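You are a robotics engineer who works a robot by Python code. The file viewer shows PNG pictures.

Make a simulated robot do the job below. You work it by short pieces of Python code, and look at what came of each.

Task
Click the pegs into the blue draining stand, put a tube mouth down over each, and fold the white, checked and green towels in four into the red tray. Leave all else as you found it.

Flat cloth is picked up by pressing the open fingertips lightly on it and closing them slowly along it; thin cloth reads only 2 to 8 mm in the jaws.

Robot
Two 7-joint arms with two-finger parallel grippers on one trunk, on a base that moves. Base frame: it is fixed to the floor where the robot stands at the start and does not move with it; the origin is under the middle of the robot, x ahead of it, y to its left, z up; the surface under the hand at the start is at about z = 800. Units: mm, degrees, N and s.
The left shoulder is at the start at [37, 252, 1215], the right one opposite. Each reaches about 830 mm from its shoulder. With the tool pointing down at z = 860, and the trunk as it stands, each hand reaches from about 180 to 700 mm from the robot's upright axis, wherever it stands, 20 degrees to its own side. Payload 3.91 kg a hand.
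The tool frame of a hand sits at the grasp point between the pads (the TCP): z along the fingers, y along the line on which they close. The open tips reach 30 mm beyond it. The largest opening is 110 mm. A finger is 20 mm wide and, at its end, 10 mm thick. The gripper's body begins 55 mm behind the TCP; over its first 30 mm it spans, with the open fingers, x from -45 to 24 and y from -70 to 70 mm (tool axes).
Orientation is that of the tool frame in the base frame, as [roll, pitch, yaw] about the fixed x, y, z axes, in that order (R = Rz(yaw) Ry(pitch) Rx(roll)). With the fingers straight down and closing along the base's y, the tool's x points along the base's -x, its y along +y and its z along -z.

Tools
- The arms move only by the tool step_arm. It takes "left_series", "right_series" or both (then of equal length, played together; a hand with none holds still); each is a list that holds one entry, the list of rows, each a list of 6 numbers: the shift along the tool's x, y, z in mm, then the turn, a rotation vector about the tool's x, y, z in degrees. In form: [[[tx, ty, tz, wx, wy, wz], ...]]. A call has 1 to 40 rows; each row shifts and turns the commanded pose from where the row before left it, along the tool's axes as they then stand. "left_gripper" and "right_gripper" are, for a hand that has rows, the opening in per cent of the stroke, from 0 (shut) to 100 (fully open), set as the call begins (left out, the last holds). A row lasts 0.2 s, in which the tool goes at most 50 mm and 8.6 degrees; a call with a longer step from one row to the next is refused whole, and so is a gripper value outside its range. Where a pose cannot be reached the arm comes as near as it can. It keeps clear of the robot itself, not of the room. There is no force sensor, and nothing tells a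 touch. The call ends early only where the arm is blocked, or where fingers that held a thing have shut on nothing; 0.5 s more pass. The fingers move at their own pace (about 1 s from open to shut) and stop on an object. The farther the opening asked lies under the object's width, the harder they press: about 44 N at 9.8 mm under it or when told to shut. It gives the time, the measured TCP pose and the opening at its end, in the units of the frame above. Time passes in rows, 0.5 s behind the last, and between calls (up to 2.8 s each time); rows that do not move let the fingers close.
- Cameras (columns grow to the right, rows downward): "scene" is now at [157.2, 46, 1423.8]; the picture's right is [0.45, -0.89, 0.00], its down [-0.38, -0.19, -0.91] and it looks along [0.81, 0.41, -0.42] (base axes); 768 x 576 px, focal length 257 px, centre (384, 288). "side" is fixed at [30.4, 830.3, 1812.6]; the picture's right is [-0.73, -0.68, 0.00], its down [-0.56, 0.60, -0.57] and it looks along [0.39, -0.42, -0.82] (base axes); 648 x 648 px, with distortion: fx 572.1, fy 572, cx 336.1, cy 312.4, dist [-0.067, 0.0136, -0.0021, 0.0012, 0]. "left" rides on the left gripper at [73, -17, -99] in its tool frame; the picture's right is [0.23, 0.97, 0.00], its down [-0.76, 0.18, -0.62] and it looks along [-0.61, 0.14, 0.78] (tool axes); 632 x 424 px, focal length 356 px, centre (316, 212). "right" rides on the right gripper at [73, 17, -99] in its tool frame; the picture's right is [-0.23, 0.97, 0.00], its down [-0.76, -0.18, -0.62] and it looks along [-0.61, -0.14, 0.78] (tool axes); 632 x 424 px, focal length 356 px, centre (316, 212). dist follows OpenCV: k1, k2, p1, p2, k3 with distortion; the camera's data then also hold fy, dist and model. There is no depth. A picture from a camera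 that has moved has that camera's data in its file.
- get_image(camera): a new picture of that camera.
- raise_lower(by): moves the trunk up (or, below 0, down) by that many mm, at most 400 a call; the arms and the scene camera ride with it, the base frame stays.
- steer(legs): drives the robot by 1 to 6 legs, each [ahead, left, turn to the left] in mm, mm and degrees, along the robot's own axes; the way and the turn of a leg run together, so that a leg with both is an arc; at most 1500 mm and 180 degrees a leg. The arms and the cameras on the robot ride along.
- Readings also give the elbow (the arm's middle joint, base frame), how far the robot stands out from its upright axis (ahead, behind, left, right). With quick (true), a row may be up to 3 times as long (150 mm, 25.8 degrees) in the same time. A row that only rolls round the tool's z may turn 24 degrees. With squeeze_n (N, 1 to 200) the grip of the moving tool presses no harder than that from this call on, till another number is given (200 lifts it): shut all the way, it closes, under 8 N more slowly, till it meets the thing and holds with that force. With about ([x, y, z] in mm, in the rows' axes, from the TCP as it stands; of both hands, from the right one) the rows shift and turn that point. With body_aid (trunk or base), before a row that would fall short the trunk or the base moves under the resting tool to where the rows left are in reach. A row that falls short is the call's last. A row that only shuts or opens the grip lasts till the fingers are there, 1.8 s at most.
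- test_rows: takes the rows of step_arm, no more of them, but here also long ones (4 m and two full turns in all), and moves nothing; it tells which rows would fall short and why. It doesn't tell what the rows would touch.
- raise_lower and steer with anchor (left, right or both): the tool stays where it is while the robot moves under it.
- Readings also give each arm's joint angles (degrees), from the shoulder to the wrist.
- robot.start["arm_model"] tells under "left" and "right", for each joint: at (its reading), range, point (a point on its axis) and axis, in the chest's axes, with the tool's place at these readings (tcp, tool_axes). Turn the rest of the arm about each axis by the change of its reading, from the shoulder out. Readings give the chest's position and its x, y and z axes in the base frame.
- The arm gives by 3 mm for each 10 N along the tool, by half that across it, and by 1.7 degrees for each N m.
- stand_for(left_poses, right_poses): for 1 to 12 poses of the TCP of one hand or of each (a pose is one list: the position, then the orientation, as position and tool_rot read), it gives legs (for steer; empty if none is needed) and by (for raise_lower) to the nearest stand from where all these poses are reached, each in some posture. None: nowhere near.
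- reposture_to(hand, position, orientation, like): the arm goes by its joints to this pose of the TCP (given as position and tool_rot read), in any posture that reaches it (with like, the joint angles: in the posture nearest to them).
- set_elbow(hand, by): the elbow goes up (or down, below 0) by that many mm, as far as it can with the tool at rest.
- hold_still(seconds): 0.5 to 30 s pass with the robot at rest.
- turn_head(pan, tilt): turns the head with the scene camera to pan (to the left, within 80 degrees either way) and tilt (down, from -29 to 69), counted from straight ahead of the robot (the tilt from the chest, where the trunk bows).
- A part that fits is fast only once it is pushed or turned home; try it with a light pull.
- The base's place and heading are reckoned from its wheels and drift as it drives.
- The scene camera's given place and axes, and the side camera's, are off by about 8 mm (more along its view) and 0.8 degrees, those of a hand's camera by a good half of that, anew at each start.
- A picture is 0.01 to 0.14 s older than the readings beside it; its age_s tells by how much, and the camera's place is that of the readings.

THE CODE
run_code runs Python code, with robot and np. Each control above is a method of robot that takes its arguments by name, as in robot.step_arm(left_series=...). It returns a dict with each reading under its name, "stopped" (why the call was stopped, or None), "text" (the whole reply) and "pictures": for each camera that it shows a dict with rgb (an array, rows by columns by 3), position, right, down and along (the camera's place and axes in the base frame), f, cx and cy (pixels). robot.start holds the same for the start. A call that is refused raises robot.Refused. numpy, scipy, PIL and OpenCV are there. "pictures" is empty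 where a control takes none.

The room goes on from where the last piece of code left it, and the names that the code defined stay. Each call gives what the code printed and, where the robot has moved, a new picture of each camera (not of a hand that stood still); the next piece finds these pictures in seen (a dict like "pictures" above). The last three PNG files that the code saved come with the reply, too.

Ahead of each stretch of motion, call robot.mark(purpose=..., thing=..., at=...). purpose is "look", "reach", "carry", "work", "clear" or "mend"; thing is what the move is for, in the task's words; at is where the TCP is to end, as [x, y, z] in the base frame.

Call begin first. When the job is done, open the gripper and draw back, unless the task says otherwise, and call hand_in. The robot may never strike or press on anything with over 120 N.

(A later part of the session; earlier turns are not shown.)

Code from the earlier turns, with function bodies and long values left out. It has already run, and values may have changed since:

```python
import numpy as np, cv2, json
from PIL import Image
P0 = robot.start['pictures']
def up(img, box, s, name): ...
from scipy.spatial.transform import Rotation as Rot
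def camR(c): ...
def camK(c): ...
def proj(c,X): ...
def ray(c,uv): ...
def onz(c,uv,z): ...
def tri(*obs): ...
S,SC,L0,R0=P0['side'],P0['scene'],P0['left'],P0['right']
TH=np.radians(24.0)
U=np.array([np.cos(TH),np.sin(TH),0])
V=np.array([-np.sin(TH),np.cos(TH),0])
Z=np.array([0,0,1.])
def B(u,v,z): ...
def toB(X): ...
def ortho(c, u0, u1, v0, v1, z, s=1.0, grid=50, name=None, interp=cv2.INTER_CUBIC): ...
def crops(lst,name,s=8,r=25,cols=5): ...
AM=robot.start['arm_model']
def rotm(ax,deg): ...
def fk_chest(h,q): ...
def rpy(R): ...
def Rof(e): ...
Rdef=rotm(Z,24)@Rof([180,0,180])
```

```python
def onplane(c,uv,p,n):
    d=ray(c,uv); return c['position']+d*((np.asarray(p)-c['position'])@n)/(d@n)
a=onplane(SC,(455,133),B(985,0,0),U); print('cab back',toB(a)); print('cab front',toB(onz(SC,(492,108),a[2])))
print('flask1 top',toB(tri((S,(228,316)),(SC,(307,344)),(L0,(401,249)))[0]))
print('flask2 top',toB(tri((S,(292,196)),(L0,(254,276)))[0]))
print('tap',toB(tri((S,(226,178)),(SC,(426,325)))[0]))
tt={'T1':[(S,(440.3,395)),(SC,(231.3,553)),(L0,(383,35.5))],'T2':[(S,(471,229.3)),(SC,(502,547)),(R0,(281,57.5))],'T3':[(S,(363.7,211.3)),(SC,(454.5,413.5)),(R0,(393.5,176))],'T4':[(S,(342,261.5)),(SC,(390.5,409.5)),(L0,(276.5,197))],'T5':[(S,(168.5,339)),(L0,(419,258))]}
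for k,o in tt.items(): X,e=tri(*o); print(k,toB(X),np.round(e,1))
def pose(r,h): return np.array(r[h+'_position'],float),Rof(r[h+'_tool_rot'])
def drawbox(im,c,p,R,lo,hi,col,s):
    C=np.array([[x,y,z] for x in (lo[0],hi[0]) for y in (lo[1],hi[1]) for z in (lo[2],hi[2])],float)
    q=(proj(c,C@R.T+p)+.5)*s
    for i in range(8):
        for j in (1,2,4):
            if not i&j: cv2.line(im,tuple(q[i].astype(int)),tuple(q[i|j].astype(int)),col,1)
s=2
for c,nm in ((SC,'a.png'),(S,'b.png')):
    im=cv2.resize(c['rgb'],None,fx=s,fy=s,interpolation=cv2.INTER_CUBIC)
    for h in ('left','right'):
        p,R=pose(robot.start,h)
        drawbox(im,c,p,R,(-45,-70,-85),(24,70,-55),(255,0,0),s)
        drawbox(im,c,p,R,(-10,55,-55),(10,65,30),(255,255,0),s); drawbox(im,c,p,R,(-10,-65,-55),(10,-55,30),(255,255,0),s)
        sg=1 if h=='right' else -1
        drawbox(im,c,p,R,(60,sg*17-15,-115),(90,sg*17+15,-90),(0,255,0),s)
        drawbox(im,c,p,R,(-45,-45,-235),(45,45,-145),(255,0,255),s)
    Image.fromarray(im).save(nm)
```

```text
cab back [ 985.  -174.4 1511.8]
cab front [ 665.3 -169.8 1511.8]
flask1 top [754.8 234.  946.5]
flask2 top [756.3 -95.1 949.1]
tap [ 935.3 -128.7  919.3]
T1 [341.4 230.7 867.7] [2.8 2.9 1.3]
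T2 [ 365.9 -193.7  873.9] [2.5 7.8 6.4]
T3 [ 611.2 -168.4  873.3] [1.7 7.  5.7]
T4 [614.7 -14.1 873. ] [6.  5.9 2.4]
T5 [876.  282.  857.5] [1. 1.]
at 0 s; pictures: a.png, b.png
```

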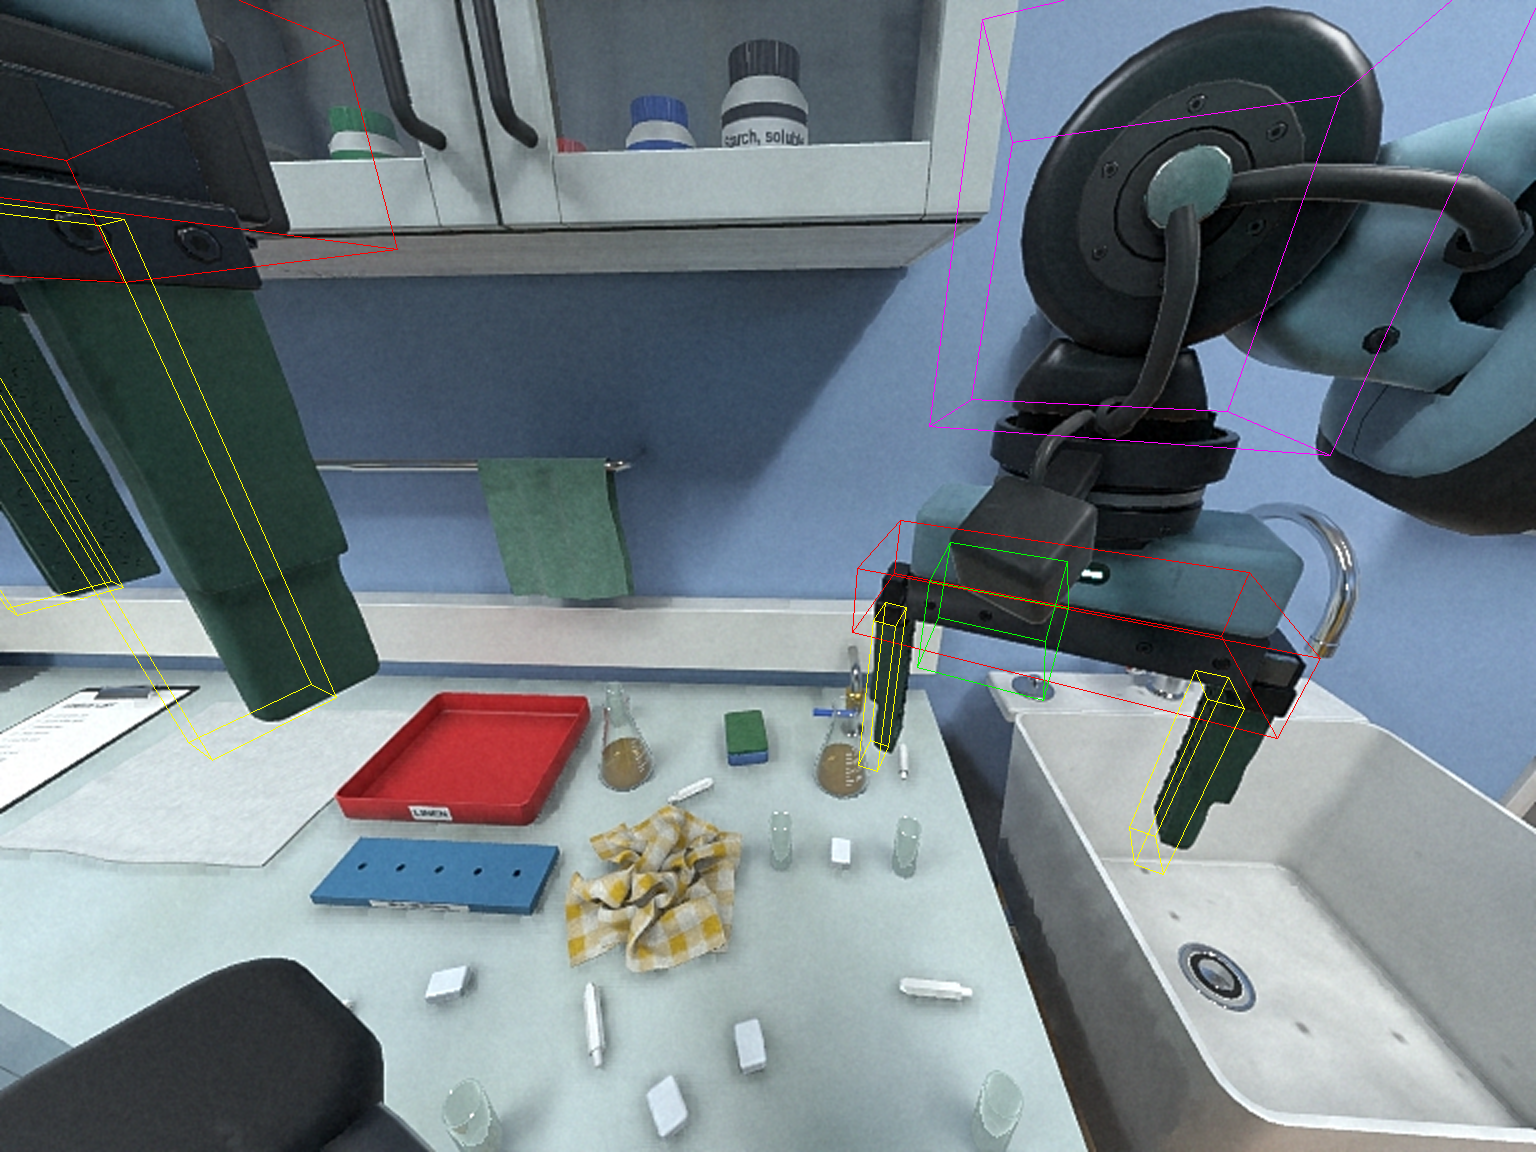

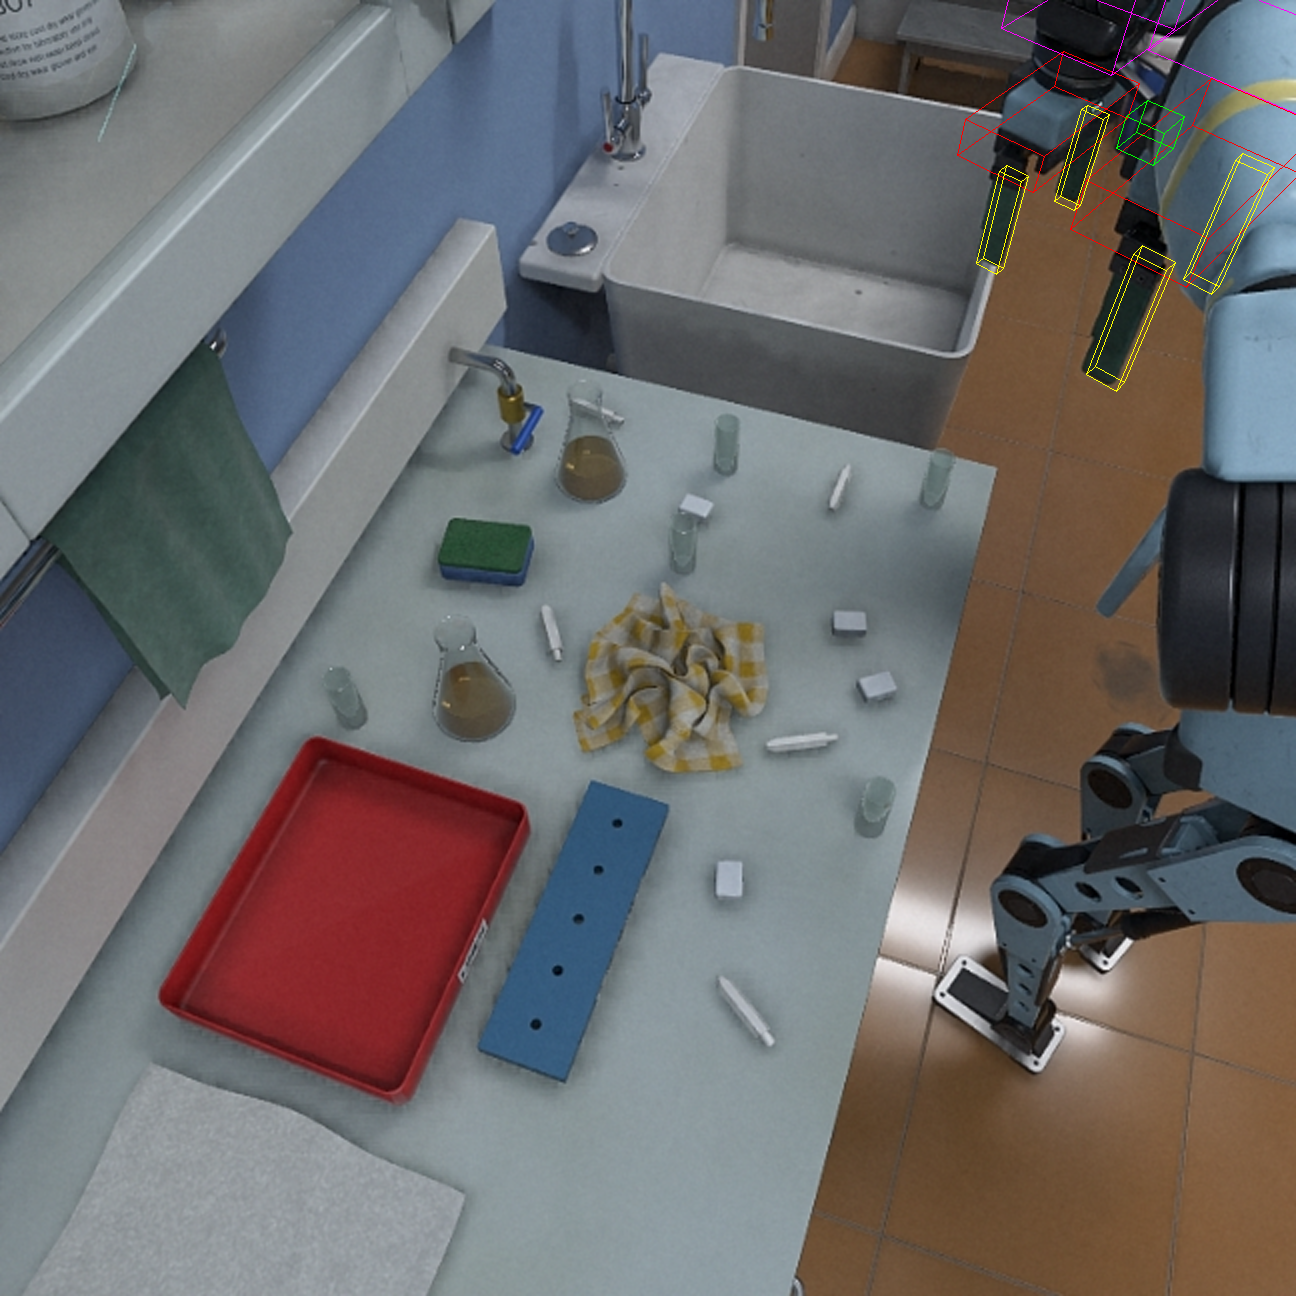

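```python
CH0=np.array([18.0,0.1,1220.8]); CR0=np.array(robot.start['chest axes']).T
def chest_for(u,v,hd=24.,dz=0):
    Rz=rotm(Z,hd); return B(u,v,0)+Rz@CH0+dz*Z, Rz@CR0
LIM=np.array(AM['left']['range'])
Rt0=np.diag([-1.,1,-1])
def wrap(a): return (np.asarray(a)+180)%360-180
def ik_all(h,p,R,chest,step=6):
    cp,cR=chest; sg=1 if h=='left' else -1
    pc=cR.T@(p-cp); Rc=cR.T@R
    sh=np.array([20,sg*252.,0]); W=pc-190*Rc[:,2]-sh; d=np.linalg.norm(W)
    ua=np.array([30,0,-333.]); fa=np.array([-30,0,-307.])
    la,lf=np.linalg.norm(ua),np.linalg.norm(fa)
    if d>640: return []
    off=np.degrees(np.arctan2(30,333)+np.arctan2(30,307))
    q4=np.degrees(np.arccos(np.clip((d*d-la*la-lf*lf)/(2*la*lf),-1,1)))+off
    R4=rotm([0,-1,0],q4); w=ua+R4@fa
    R0_=Rot.align_vectors([W],[w])[0].as_matrix()
    ps=np.arange(0,360,step)
    Rs=Rot.from_rotvec(np.outer(np.radians(ps),W/d)).as_matrix()@R0_
    e=Rot.from_matrix(Rs).as_euler('YXZ',degrees=True)
    Rw=np.transpose(Rs@R4,(0,2,1))@Rc@Rt0.T
    f=Rot.from_matrix(Rw).as_euler('ZYZ',degrees=True)
    out=[]
    for i in range(len(ps)):
        el=cp+cR@(sh+Rs[i]@ua)
        for a in (e[i],np.array([e[i,0]+180,180-e[i,1],e[i,2]+180])):
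            for b in (f[i],np.array([f[i,0]+180,-f[i,1],f[i,2]+180])):
                q=np.array([-a[0],sg*a[1],sg*a[2],q4,sg*b[0],-b[1],sg*b[2]]); q=wrap(q)
                m=np.minimum(q-LIM[:,0],LIM[:,1]-q).min()
                if m>0: out.append((m,q,el,d))
    return out
import warnings; warnings.filterwarnings('ignore')
for h in ('left','right'):
    p,R=pose(robot.start,h); s=ik_all(h,p,R,(CH0,CR0),step=1)
    b=min(s,key=lambda t:np.abs(t[1]-robot.start[h+'_joint angles']).sum()); print(b)
def unit(a): a=np.asarray(a,float); return a/np.linalg.norm(a)
def Rzx(z,x):
    z=unit(z); x=unit(np.asarray(x)-z*(np.asarray(x)@z)); return np.array([x,np.cross(z,x),z]).T
def hdir(deg): return np.cos(np.radians(deg))*U+np.sin(np.radians(deg))*V   # heading in the bench frame
def Rtool(yaw,tilt):
    # camera on the near side; fingers lean 'tilt' degrees from down toward heading 'yaw' (bench frame)
    d=hdir(yaw); t=np.radians(tilt); return Rzx(-Z*np.cos(t)+d*np.sin(t), -d*np.cos(t)-Z*np.sin(t))
def show_ik(nm,h,p,R,chest,br=1):
    s=[t for t in ik_all(h,p,R,chest) if t[1][5]*br>0 or br==0]
    if not s:
        sg=1 if h=='left' else -1
        print(nm,h,'none; d=',round(np.linalg.norm(p-190*R[:,2]-chest[0]-chest[1]@np.array([20,sg*252,0])))); return
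    b=max(s,key=lambda t:t[0]); ez=[t[2][2] for t in s]
    print(nm,h,'n',len(s),'marg %.0f'%b[0],b[1].round(),'elb',toB(b[2]).round(),'d %.0f'%b[3],'elb z %.0f..%.0f'%(min(ez),max(ez)))
PEG={'P1':((432,425),(371,467)),'P2':((459,185),(394,151)),'P3':((737,96),(696,155)),'P4':((474,-141),(474,-217)),'P5':((828,-213),(757,-199))}
ch=chest_for(135,130)
for k,(t,s_) in PEG.items():
    t=np.array(t,float); s_=np.array(s_,float); a=unit(s_-t); g=B(*(t+a*28),807); yaw=np.degrees(np.arctan2(-a[1],-a[0]))
    for al in (40,25,10,-20):
        R=Rtool(yaw,-al)
        for h in ('left','right'): show_ik(f'{k} yaw {yaw:.0f} al {al}',h,g-24*R[:,2],R,ch)
```

```text
(np.float64(9.264289148662783), array([  23. ,  133.6,   55. ,  116.5,  -20.2,  105.7, -120.4]), array([  29.2,  476.3, 1462.8]), np.float64(388.48752870823455))
(np.float64(13.871979873577686), array([134.3,   7.8, -80.7,  91.4, -62.1, 101.1, -91.1]), array([ 332.3, -268. , 1371. ]), np.float64(490.3577298010237))
P1 yaw -35 al 40 left n 9 marg 23 [  97.   43. -123.  108.  -88.   89. -149.] elb [ 426.  591. 1155.] d 427 elb z 1053..1208
P1 yaw -35 al 40 right none; d= 646
P1 yaw -35 al 25 left n 13 marg 25 [  91.   55. -112.  119. -103.   86. -147.] elb [ 373.  640. 1143.] d 378 elb z 1033..1257
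P1 yaw -35 al 25 right none; d= 636
P1 yaw -35 al 10 left n 17 marg 16 [  48.   64.  -63.  128. -122.   91. -154.] elb [ 269.  670. 1076.] d 334 elb z 989..1292
P1 yaw -35 al 10 right none; d= 635
P1 yaw -35 al -20 left n 23 marg 7 [  -7.    8.   19.  137. -151.  100.  142.] elb [ 62. 437. 904.] d 290 elb z 891..1289
P1 yaw -35 al -20 right none; d= 663
P2 yaw 28 al 40 left n 19 marg 45 [ 81.  27. -98.  95. -74.  70. -93.] elb [ 448.  506. 1072.] d 478 elb z 918..1213
P2 yaw 28 al 40 right n 14 marg 14 [  82.   -9. -101.   62.  -80.  100. -133.] elb [ 462.  -41. 1070.] d 579 elb z 1020..1178
P2 yaw 28 al 25 left n 19 marg 39 [ 81.  27. -97. 105. -93.  71. -76.] elb [ 449.  506. 1075.] d 437 elb z 920..1249
P2 yaw 28 al 25 right n 17 marg 22 [  82.   -1.  -98.   81.  -93.   93. -122.] elb [ 470.  -84. 1068.] d 525 elb z 990..1239
P2 yaw 28 al 10 left n 19 marg 31 [  74.   25.  -91.  113. -114.   84.  -64.] elb [ 436.  495. 1043.] d 404 elb z 920..1271
P2 yaw 28 al 10 right n 19 marg 27 [  83.    4. -100.   96. -106.   86. -112.] elb [ 475. -114. 1073.] d 472 elb z 952..1272
P2 yaw 28 al -20 left n 24 marg 25 [  94.    7. -120.  119. -129.   88.  -30.] elb [ 493.  397. 1122.] d 376 elb z 882..1275
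P2 yaw 28 al -20 right n 19 marg 26 [  93.    5. -118.  117. -138.   74.  -81.] elb [ 492. -123. 1117.] d 386 elb z 889..1272
P3 yaw -55 al 40 left none; d= 771
P3 yaw -55 al 40 right none; d= 685
P3 yaw -55 al 25 left none; d= 721
P3 yaw -55 al 25 right none; d= 659
P3 yaw -55 al 10 left none; d= 671
P3 yaw -55 al 10 right n 24 marg 15 [ 89.  -8. -93.  23. -87.  74. -95.] elb [ 480.  -46. 1110.] d 639 elb z 1079..1138
P3 yaw -55 al -20 left n 10 marg 13 [  61.   -4.  -36.   60. -151.   80.  158.] elb [417. 340. 991.] d 584 elb z 983..1207
P3 yaw -55 al -20 right n 17 marg 12 [  85.  -11.  -89.   38. -128.   82.  -71.] elb [ 469.  -31. 1092.] d 625 elb z 1054..1159
P4 yaw 90 al 40 left n 17 marg 8 [  69.  -15.  -91.   67. -122.   44.   -8.] elb [ 420.  268. 1021.] d 567 elb z 954..1132
P4 yaw 90 al 40 right n 5 marg 9 [ 13. -14.  -6. 114. 123. 106.  77.] elb [176. -39. 891.] d 399 elb z 882..1213
P4 yaw 90 al 25 left none; d= 591
P4 yaw 90 al 25 right n 9 marg 9 [  71.   50.  -89.  120. -131.  103.  163.] elb [ 364. -357. 1074.] d 373 elb z 886..1119
P4 yaw 90 al 10 left none; d= 628
P4 yaw 90 al 10 right n 15 marg 21 [  55.   57.  -68.  123. -129.   94.  151.] elb [ 307. -387. 1062.] d 361 elb z 899..1219
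P4 yaw 90 al -20 left none; d= 724
P4 yaw 90 al -20 right n 28 marg 27 [  97.   72. -118.  117.  -95.   44.  132.] elb [ 297. -430. 1177.] d 385 elb z 898..1302
P5 yaw -11 al 40 left none; d= 1011
P5 yaw -11 al 40 right none; d= 809
P5 yaw -11 al 25 left none; d= 964
P5 yaw -11 al 25 right none; d= 755
P5 yaw -11 al 10 left none; d= 915
P5 yaw -11 al 10 right none; d= 700
P5 yaw -11 al -20 left none; d= 827
P5 yaw -11 al -20 right n 40 marg 34 [  95.   31. -109.   54.  -98.   48. -138.] elb [ 462. -272. 1142.] d 598 elb z 1006..1195
at 0 s; pictures: none, as the robot has not moved
```

```python
LOG=[]   # (tag, readings, pictures)
ST=dict(robot.start)
def upd(r):
    for k,v in r.items():
        if k not in ('pictures','text'): ST[k]=v
    return r
def brief(r):
    o=[f"t={r.get('time_s')} stopped={r.get('stopped')}"]
    for h in ('left','right'):
        if h+'_position' in r:
            o.append(f" {h}: uvz={toB(np.array(r[h+'_position']))} gap={r[h+'_finger_gap']} q={np.round(r[h+'_joint angles']).astype(int).tolist()} elb={toB(np.array(r[h+'_elbow'])).round()}")
    print('\n'.join(o))
D=B(135,110,0)-np.array([0.7,-1.3,0]); al=rotm(Z,-12)@D/0.9927
robot.mark(purpose='reach',thing='pegs',at=[float(x) for x in B(400,440,1000)])
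r=upd(robot.steer(legs=[[float(al[0]),float(al[1]),24.1]])); print(r['text'])
r=upd(robot.turn_head(pan=0,tilt=50)); print(r['text'])
```

```text
time_s: 5.8
left_position: [175.2, 370.3, 1384.2]
left_tool_rot: [-179.9, 0.2, -164.9]
left_finger_gap: 110.0
left_joint angles: [22.8, 133.5, 55.4, 116.4, -20.3, 105.9, -120.2]
left_elbow: [-36.9, 565.0, 1461.9]
right_position: [402.5, 220.7, 1254.6]
right_tool_rot: [179.9, -0.2, -165.3]
right_finger_gap: 110.0
right_joint angles: [134.3, 7.8, -80.6, 91.4, -62.1, 101.2, -91.1]
right_elbow: [446.9, -75.9, 1371.1]
trunk travel left (down, up): [-470.0, 45.0]
robot x, y, heading: [56.8, 96.5, 15.2]
stands out: [420.0, 280.0, 550.0, 330.0]
chest position: [74.5, 101.8, 1220.7]
chest axes: [[0.9226, 0.247, -0.2964], [-0.2586, 0.966, 0.0], [0.2863, 0.0766, 0.9551]]
head pan, tilt: [26.9, 24.9]
stopped in leg 1: the robot was blocked (the scanner: something stands in the base's way); the commanded pose is now the measured one
time_s: 7.5
left_position: [175.2, 370.3, 1384.2]
left_tool_rot: [-179.9, 0.2, -164.9]
left_finger_gap: 110.0
left_joint angles: [22.8, 133.5, 55.4, 116.4, -20.3, 105.9, -120.2]
left_elbow: [-36.9, 565.0, 1461.9]
right_position: [402.5, 220.8, 1254.5]
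right_tool_rot: [179.9, -0.2, -165.3]
right_finger_gap: 110.0
right_joint angles: [134.3, 7.8, -80.6, 91.4, -62.1, 101.2, -91.1]
right_elbow: [446.9, -75.9, 1371.1]
trunk travel left (down, up): [-470.0, 45.0]
robot x, y, heading: [56.8, 96.5, 15.2]
stands out: [420.0, 280.0, 550.0, 330.0]
chest position: [74.6, 101.8, 1220.7]
chest axes: [[0.9226, 0.247, -0.2964], [-0.2586, 0.966, 0.0], [0.2863, 0.0767, 0.9551]]
head pan, tilt: [0.0, 50.1]
at 8 s; pictures: scene, right, left, side
```

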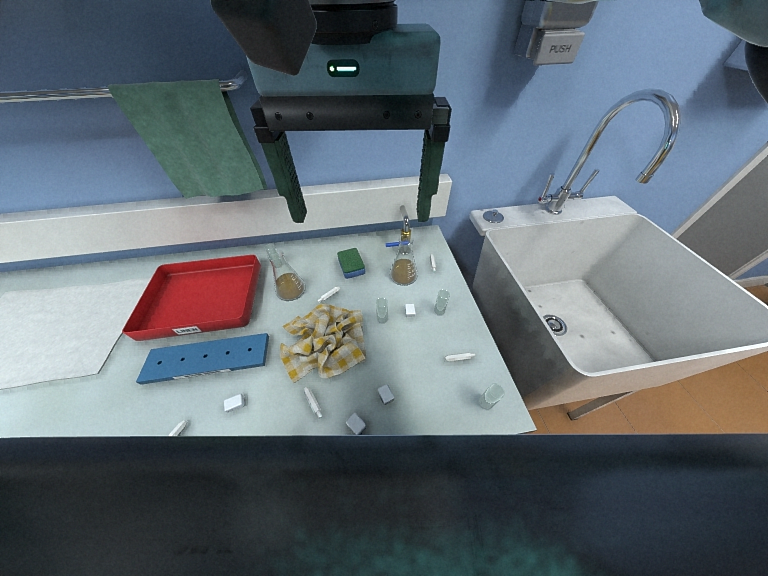

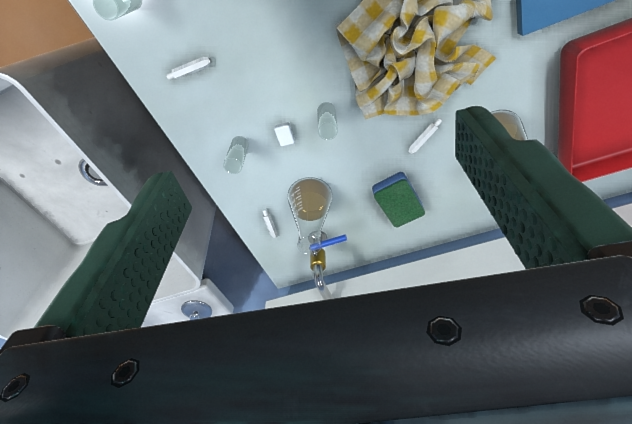

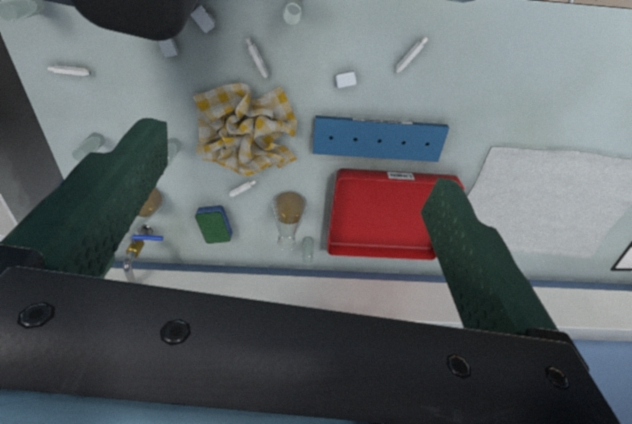

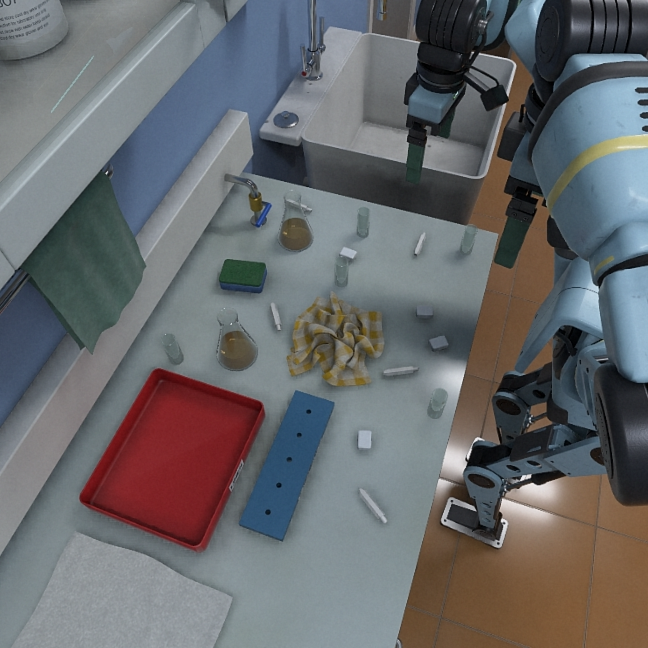

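```python
P1=dict(seen)
def chest_now(): return np.array(ST['chest position'],float), np.array(ST['chest axes'],float).T
def cur(h): return pose(ST,h)
def row(p0,R0,p1,R1):
    return [float(x) for x in list(R0.T@(p1-p0))+list(Rot.from_matrix(R0.T@R1).as_rotvec(degrees=True))]
def test(h,*poses,pr=True):
    p,R=cur(h); rows=[]
    for p1,R1 in poses: rows.append(row(p,R,p1,R1)); p,R=p1,R1
    r=robot.test_rows(**{h+'_series':[rows]})
    if pr: print(r['text'])
    return r
for u in (760,800,840,880,920):
    print(u); test('right',(B(u,-200,830),Rtool(0,20)))
```

```text
760
every row is in reach
800
right hand would fall short: row 1 (row 1: joint 7 at its end (1 is at the shoulder); short by 51.0 mm and 2.0 degrees; the last pose is in reach with the trunk moved by -50.0 mm; with body_aid the robot looks for a place from which the rows are in reach)
840
right hand would fall short: row 1 (row 1: the arm is stretched; short by 108.0 mm and 3.0 degrees; the last pose is in reach with the trunk moved by -200.0 mm; with body_aid the robot looks for a place from which the rows are in reach)
880
right hand would fall short: row 1 (row 1: the arm is stretched; short by 165.0 mm and 6.0 degrees; no clear posture reaches the last pose from here; it does with the base 100.0 mm ahead and 0.0 to the left and the trunk moved by -150.0; with body_aid the robot looks for a place from which the rows are in reach)
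920
right hand would fall short: row 1 (row 1: the arm is stretched; short by 218.0 mm and 7.0 degrees; no clear posture reaches the last pose from here; it does with the base 200.0 mm ahead and 0.0 to the left and the trunk moved by -150.0; with body_aid the robot looks for a place from which the rows are in reach)
at 8 s; pictures: scene, side
```

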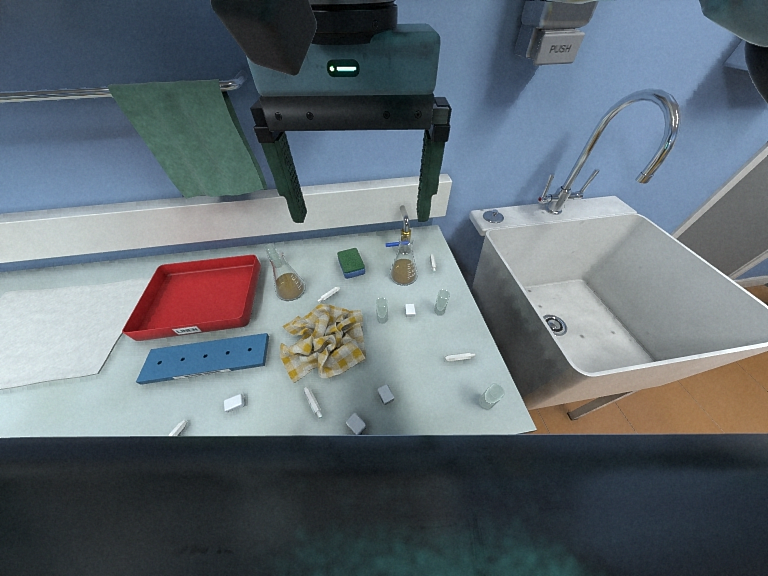

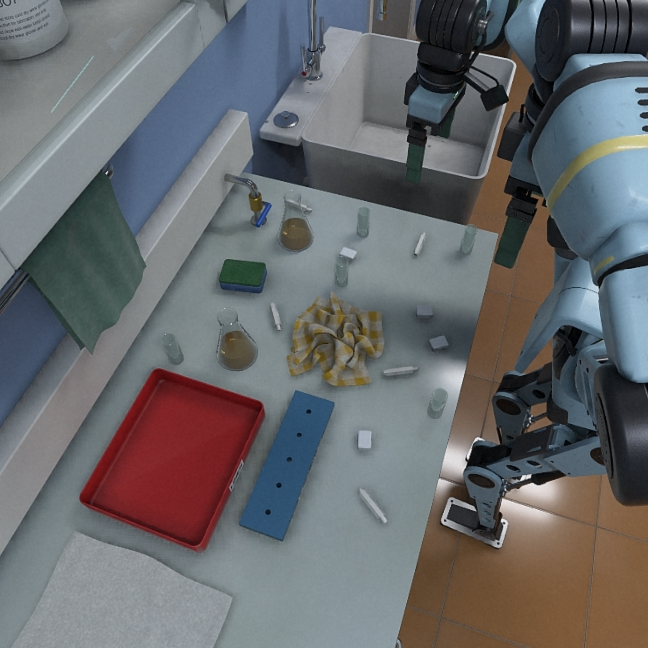

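```python
def cam_in_tool(h):
    c=P0[h]; p,R=pose(robot.start,h)
    return R.T@(c['position']-p), camR(c)@R
HE0={h:cam_in_tool(h) for h in ('left','right')}
for h in HE0: print(h,HE0[h][0],np.round(HE0[h][1],3).tolist())
def toolcam(h,HE,rgb=None):
    t,M=HE[h]; return dict(position=t,right=M[0],down=M[1],along=M[2],f=356.2,cx=316.,cy=212.,rgb=rgb)
def gam(im,g=0.55): return (255*(im/255.)**g).astype(np.uint8)
for h,nm in (('left','a.png'),('right','b.png')):
    s=2.5; c=toolcam(h,HE0)
    av=(P0[h]['rgb'].astype(float)+P1[h]['rgb'])/2
    im=cv2.resize(gam(P1[h]['rgb']),None,fx=s,fy=s,interpolation=cv2.INTER_CUBIC)
    drawbox(im,c,np.zeros(3),np.eye(3),(-10,55,-55),(10,65,30),(255,255,0),s); drawbox(im,c,np.zeros(3),np.eye(3),(-10,-65,-55),(10,-55,30),(255,255,0),s)
    Image.fromarray(im).save(nm)
```

```text
left [ 73.6 -17.6 -99.1] [[0.226, 0.974, 0.0], [-0.762, 0.177, -0.623], [-0.607, 0.141, 0.782]]
right [ 73.2  17.5 -98.4] [[-0.228, 0.974, 0.001], [-0.761, -0.178, -0.624], [-0.607, -0.143, 0.782]]
at 8 s; pictures: a.png, b.png
```

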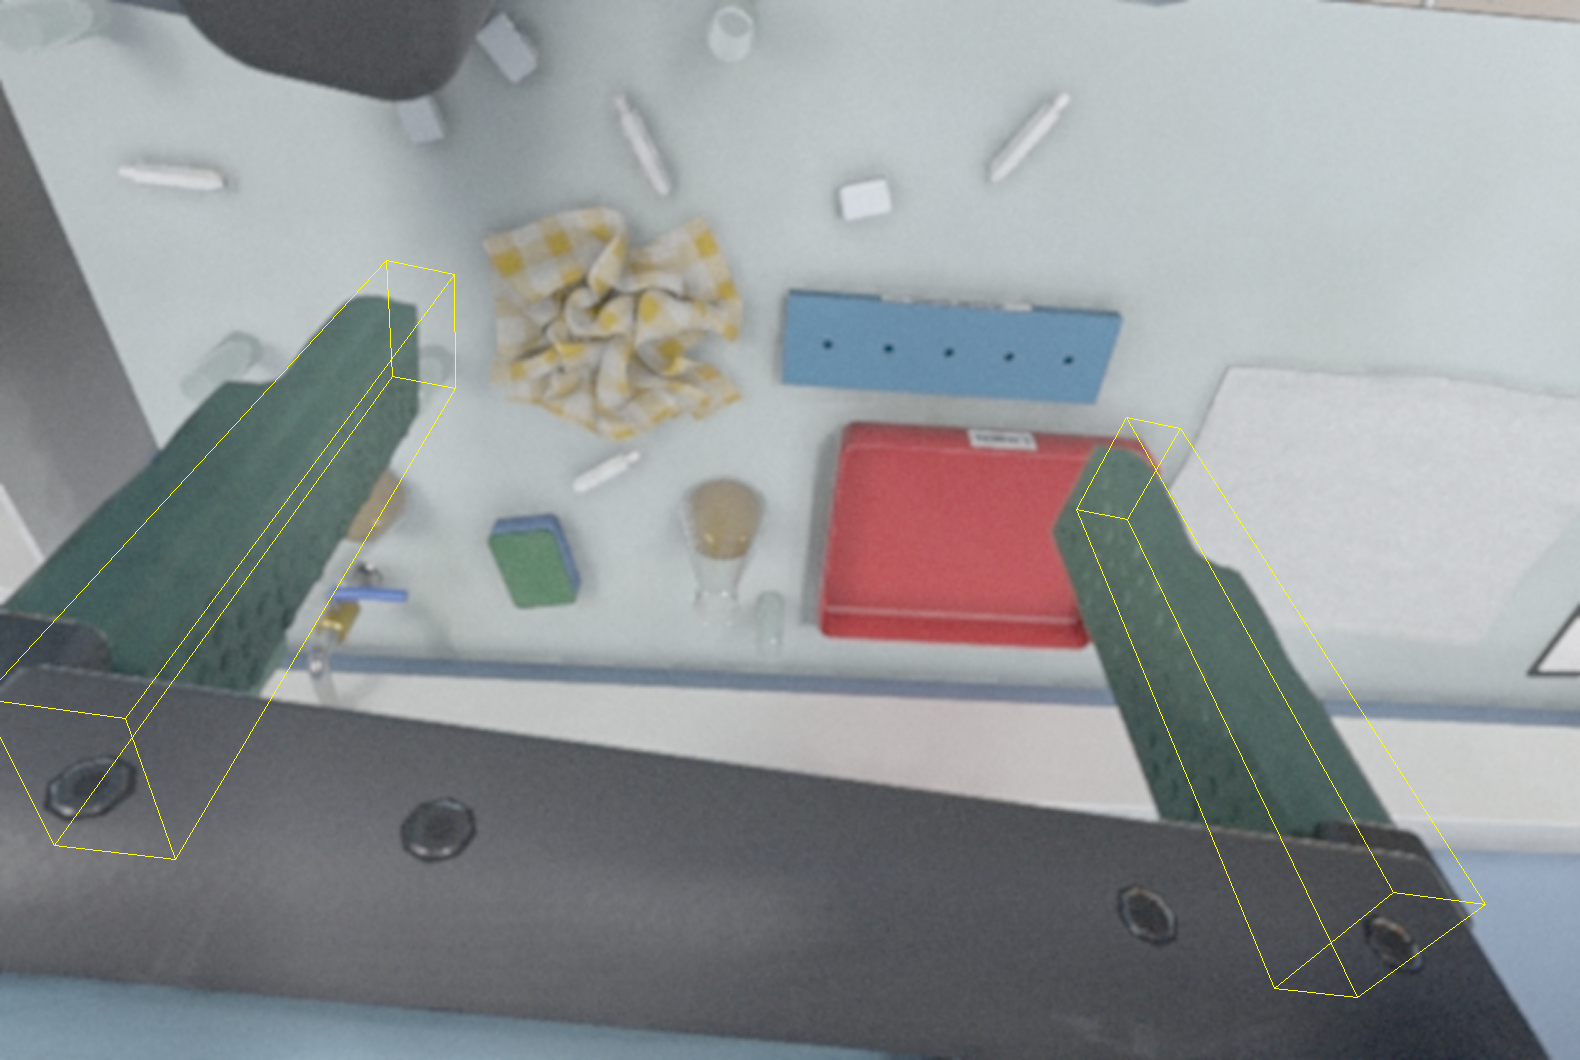

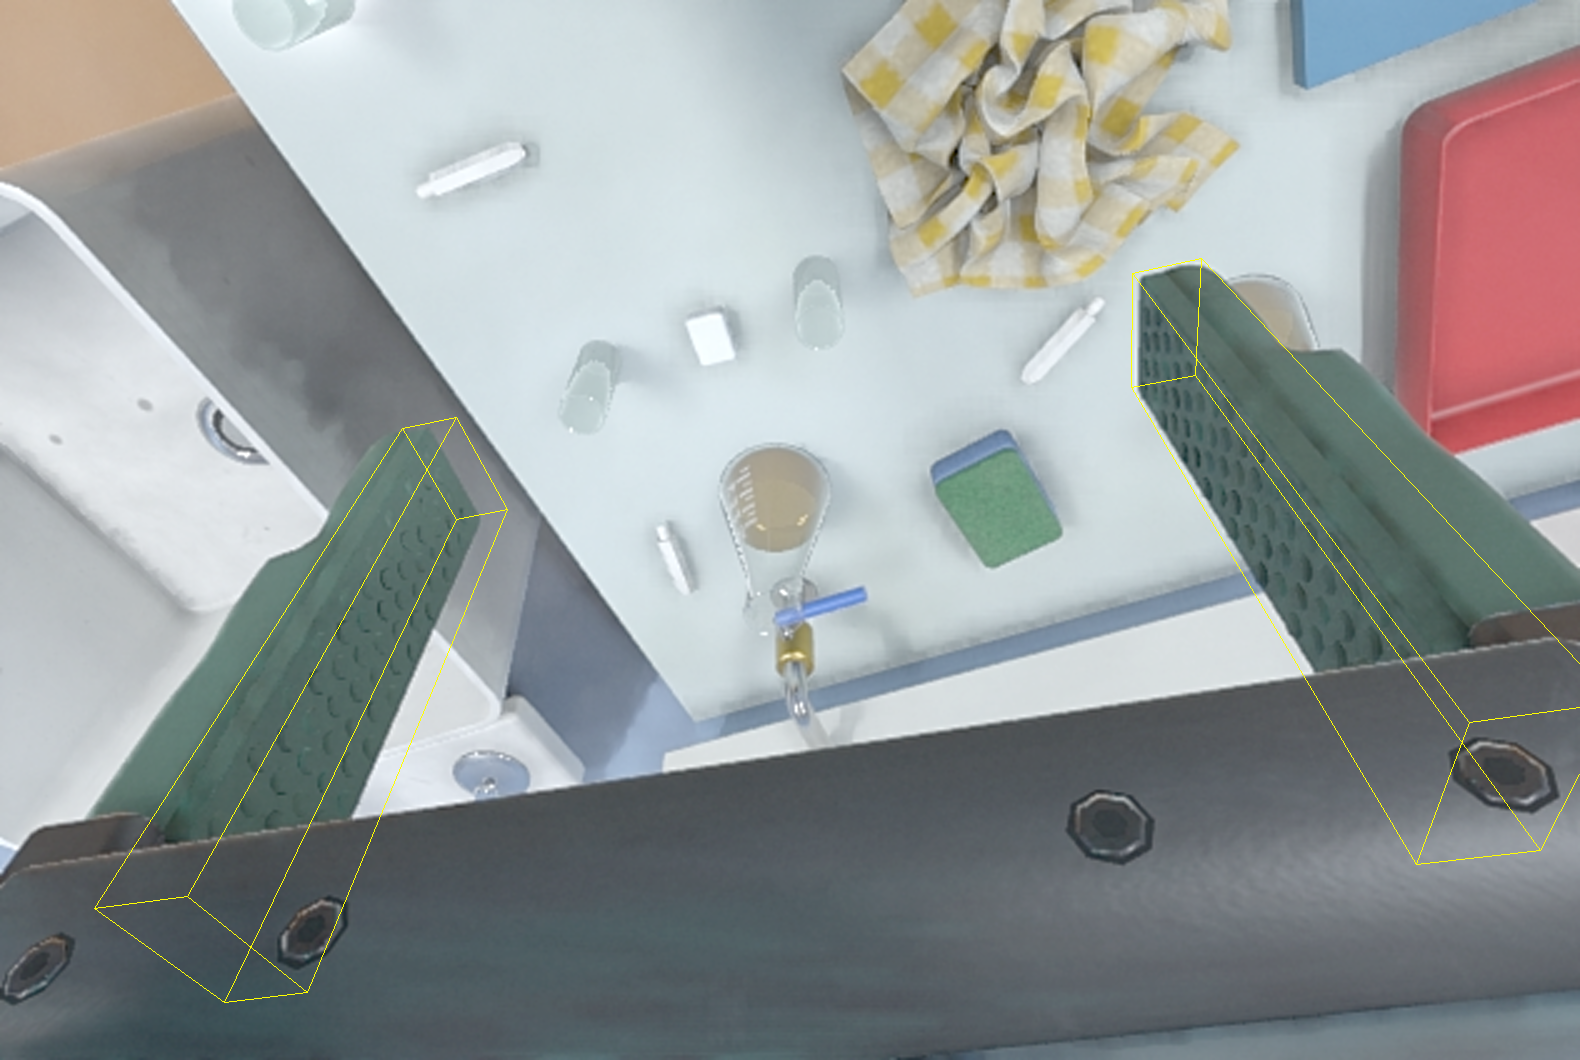

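```python
from scipy.optimize import least_squares
def k25(p): return (np.array(p,float)+.5)/2.5-.5
FO={'left':dict(tips=[((10,-1),(416,306)),((-10,-1),(418,410)),((10,1),(1099,446)),((-10,1),(1053,527))],scr=[(90,786),(437,829),(1147,914),(1393,944)]),
    'right':dict(tips=[((10,-1),(428,430)),((-10,-1),(479,517)),((10,1),(1139,277)),((-10,1),(1141,386))],scr=[(36,968),(312,932),(1110,826),(1503,773)])}
def HE_of(x): return {h:(HE0[h][0]+x[6*i:6*i+3], HE0[h][1]@Rot.from_rotvec(np.radians(x[6*i+3:6*i+6])).as_matrix()) for i,h in enumerate(('left','right'))}
def res_f(x):
    HE=HE_of(x); sx,sz,y1,y2,w,zt,yo=x[12:19]; r=[]
    for h in HE:
        c=toolcam(h,HE)
        for (a,b),uv in FO[h]['tips']: r+=list((proj(c,[np.sign(a)*w,b*yo,zt])-k25(uv))/0.8)
        for y,uv in zip((-y2,-y1,y1,y2),FO[h]['scr']): r+=list((proj(c,[sx,y,sz])-k25(uv))/0.6)
    r+=list(x[0:3]/3)+list(x[3:6]/.35)+list(x[6:9]/3)+list(x[9:12]/.35)+[(w-10)/.5,(zt-30)/.3,(yo-55)/.3]
    return np.array(r)
x0=np.r_[np.zeros(12),15,-62,30,55,10,30,55]
so=least_squares(res_f,x0); XF=so.x; print(np.round(XF,2).tolist()); print(so.fun.round(1))
HE=HE_of(XF)
```

```text
[3.52, 3.0, 3.34, 0.43, -0.09, 0.13, -3.42, -0.21, 6.76, 0.47, -0.05, 0.12, 22.61, -62.77, 24.97, 45.46, 9.14, 29.9, 55.28]
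[ 0.4  0.1  0.8 -0.4 -0.7 -0.4  0.2  0.6 -0.2  0.3 -0.  -0.4 -0.1  0.1  0.1 -0.1  0.1 -0.5 -0.2  0.3  1.2 -0.2 -0.6  0.4  0.3  0.3 -0.3 -0.1 -0.2 -0.3  0.
  0.1  1.2  1.   1.1  1.2 -0.3  0.4 -1.1 -0.1  2.3  1.3 -0.1  0.3 -1.7 -0.3  0.9]
at 8 s; pictures: none, as the robot has not moved
```

```python
from scipy.spatial.transform import Slerp
CMD={}
def sync(*hs):
    for h in (hs or ('left','right')): CMD[h]=cur(h)
def ang(R0,R1): return np.degrees(Rot.from_matrix(R0.T@R1).magnitude())
def plan(h,wps,v=230,w=40,sm=0.4,start=None,T=None):
    # wps: (p,R[,v[,w]]); returns one pose per 0.2 s row, corners rounded over sm seconds
    p,R=start if start is not None else CMD[h]
    ts=[0]; ps=[p]; Rs=[R]
    for wp in wps:
        p1,R1=wp[0],wp[1]; vv=wp[2] if len(wp)>2 else v; ww=wp[3] if len(wp)>3 else w
        ts.append(ts[-1]+max(np.linalg.norm(p1-p)/vv,ang(R,R1)/ww,1e-3)); ps.append(p1); Rs.append(R1); p,R=p1,R1
    ts=np.array(ts); n=max(1,int(np.ceil((ts[-1]+sm)/.2-1e-6)))
    if T: n=max(n,T)
    ts=ts*(n*.2-sm)/ts[-1] if n*.2>sm else ts
    ps=np.array(ps); sl=Slerp(ts,Rot.from_matrix(np.array(Rs))); out=[]
    for i in range(1,n+1):
        tt=np.clip(i*.2-np.linspace(0,sm,9),0,ts[-1])
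        out.append((np.array([np.interp(tt,ts,ps[:,k]).mean() for k in range(3)]), sl(tt).mean().as_matrix()))
    out[-1]=(ps[-1],Rs[-1]); return out
def rows_of(h,pl,start=None):
    p,R=start if start is not None else CMD[h]; o=[]
    for p1,R1 in pl: o.append(row(p,R,p1,R1)); p,R=p1,R1
    return o
def hold(h,n,pl=None): return [(pl[-1] if pl else CMD[h])]*n
def chk(left=None,right=None):
    kw={}; n=max(len(x) for x in (left,right) if x)
    for h,pl in (('left',left),('right',right)):
        if pl:
            pl=pl+hold(h,n-len(pl),pl)
            if n>40: idx=np.unique(np.round(np.linspace(0,n-1,40)).astype(int)); pl=[pl[i] for i in idx]
            kw[h+'_series']=[rows_of(h,pl)]
    t=robot.test_rows(**kw)['text']; print('test(%d rows):'%n,t); return t.startswith('every row')
def go(left=None,right=None,lg=None,rg=None,pr=True,**kw):
    n=max(len(x) for x in (left,right) if x); PL={}
    for h,pl in (('left',left),('right',right)):
        if pl: PL[h]=pl+hold(h,n-len(pl),pl)
    for i in range(0,n,40):
        a=dict(kw)
        for h in PL: a[h+'_series']=[rows_of(h,PL[h][i:i+40])]
        if lg is not None: a['left_gripper']=float(lg)/1.1
        if rg is not None: a['right_gripper']=float(rg)/1.1
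        r=upd(robot.step_arm(**a))
        for h in PL: CMD[h]=PL[h][i:i+40][-1]
        if r['stopped']:
            print('STOPPED',r['text']); sync(*PL); break
    if pr:
        brief(r)
        for h in PL:
            p,R=cur(h); print('  ',h,'meas-cmd',toB(p-CMD[h][0]),'ang %.2f'%ang(R,CMD[h][1]))
    return r
def mark(purpose,thing,p): robot.mark(purpose=purpose,thing=thing,at=[float(x) for x in p])
def pic(name,n=1):
    r=robot.get_image(camera=name); c=dict(r['pictures'][name])
    if n>1:
        acc=c['rgb'].astype(float)
        for i in range(n-1): acc+=robot.get_image(camera=name)['pictures'][name]['rgb']
        c['rgb']=(acc/n).round().astype(np.uint8)
    return fix(name,c)
def fix(name,c):
    c=dict(c)
    if name in HE:
        # told tool pose from the camera's told place, then the fitted mount
        Rt=camR(c).T@HE0[name][1]; pt=c['position']-Rt@HE0[name][0]
        c['tool']=(pt,Rt); c['position']=pt+Rt@HE[name][0]; M=HE[name][1]@Rt.T
        c['right'],c['down'],c['along']=M
    return c
mark('reach','peg 1',B(400,440,1000))
r=upd(robot.raise_lower(by=-60)); print(r['text']); sync()
def peg_grasp(tip,stub,al,s=26,zc=807,clear=1.5):
    t=np.array(tip,float); a=unit(np.array(stub,float)-t); yaw=np.degrees(np.arctan2(-a[1],-a[0])); R=Rtool(yaw,-al)
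    g=B(*(t+a*s),zc); low=10*abs(np.sin(np.radians(al)))
    d=(zc-(800+clear+low))/np.cos(np.radians(al))   # tip centre beyond the peg's axis
    return g+(d-30)*R[:,2],R
pg,Rg=peg_grasp(*PEG['P1'],35)
show_ik('hover','left',pg+70*Z,Rg,chest_now())
pl=plan('left',[(B(360,420,1100),Rtool(-25,-20)),(pg+70*Z,Rg)])
chk(left=pl)
```

```text
time_s: 8.8
left_position: [174.5, 370.1, 1325.4]
left_tool_rot: [-179.9, 0.2, -164.8]
left_finger_gap: 110.0
left_joint angles: [27.7, 130.5, 65.0, 116.5, -18.2, 109.7, -112.8]
left_elbow: [-4.9, 585.2, 1384.1]
right_position: [402.1, 221.0, 1195.5]
right_tool_rot: [179.8, 0.0, -165.2]
right_finger_gap: 110.0
right_joint angles: [130.6, 3.4, -63.2, 94.6, -71.3, 115.1, -80.8]
right_elbow: [488.1, -41.1, 1245.0]
trunk travel left (down, up): [-410.0, 105.0]
robot x, y, heading: [56.8, 96.5, 15.2]
stands out: [450.0, 290.0, 560.0, 320.0]
chest position: [98.8, 108.2, 1155.7]
chest axes: [[0.8697, 0.2329, -0.4353], [-0.2586, 0.966, 0.0002], [0.4205, 0.1124, 0.9003]]
head pan, tilt: [0.0, 50.1]
hover left n 16 marg 16 [ -36.  106.   40.  127.  -83.   99. -156.] elb [ 349.  598. 1180.] d 341 elb z 1126..1336
test(13 rows): every row is in reach
at 9 s; pictures: scene, right, left, side
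```

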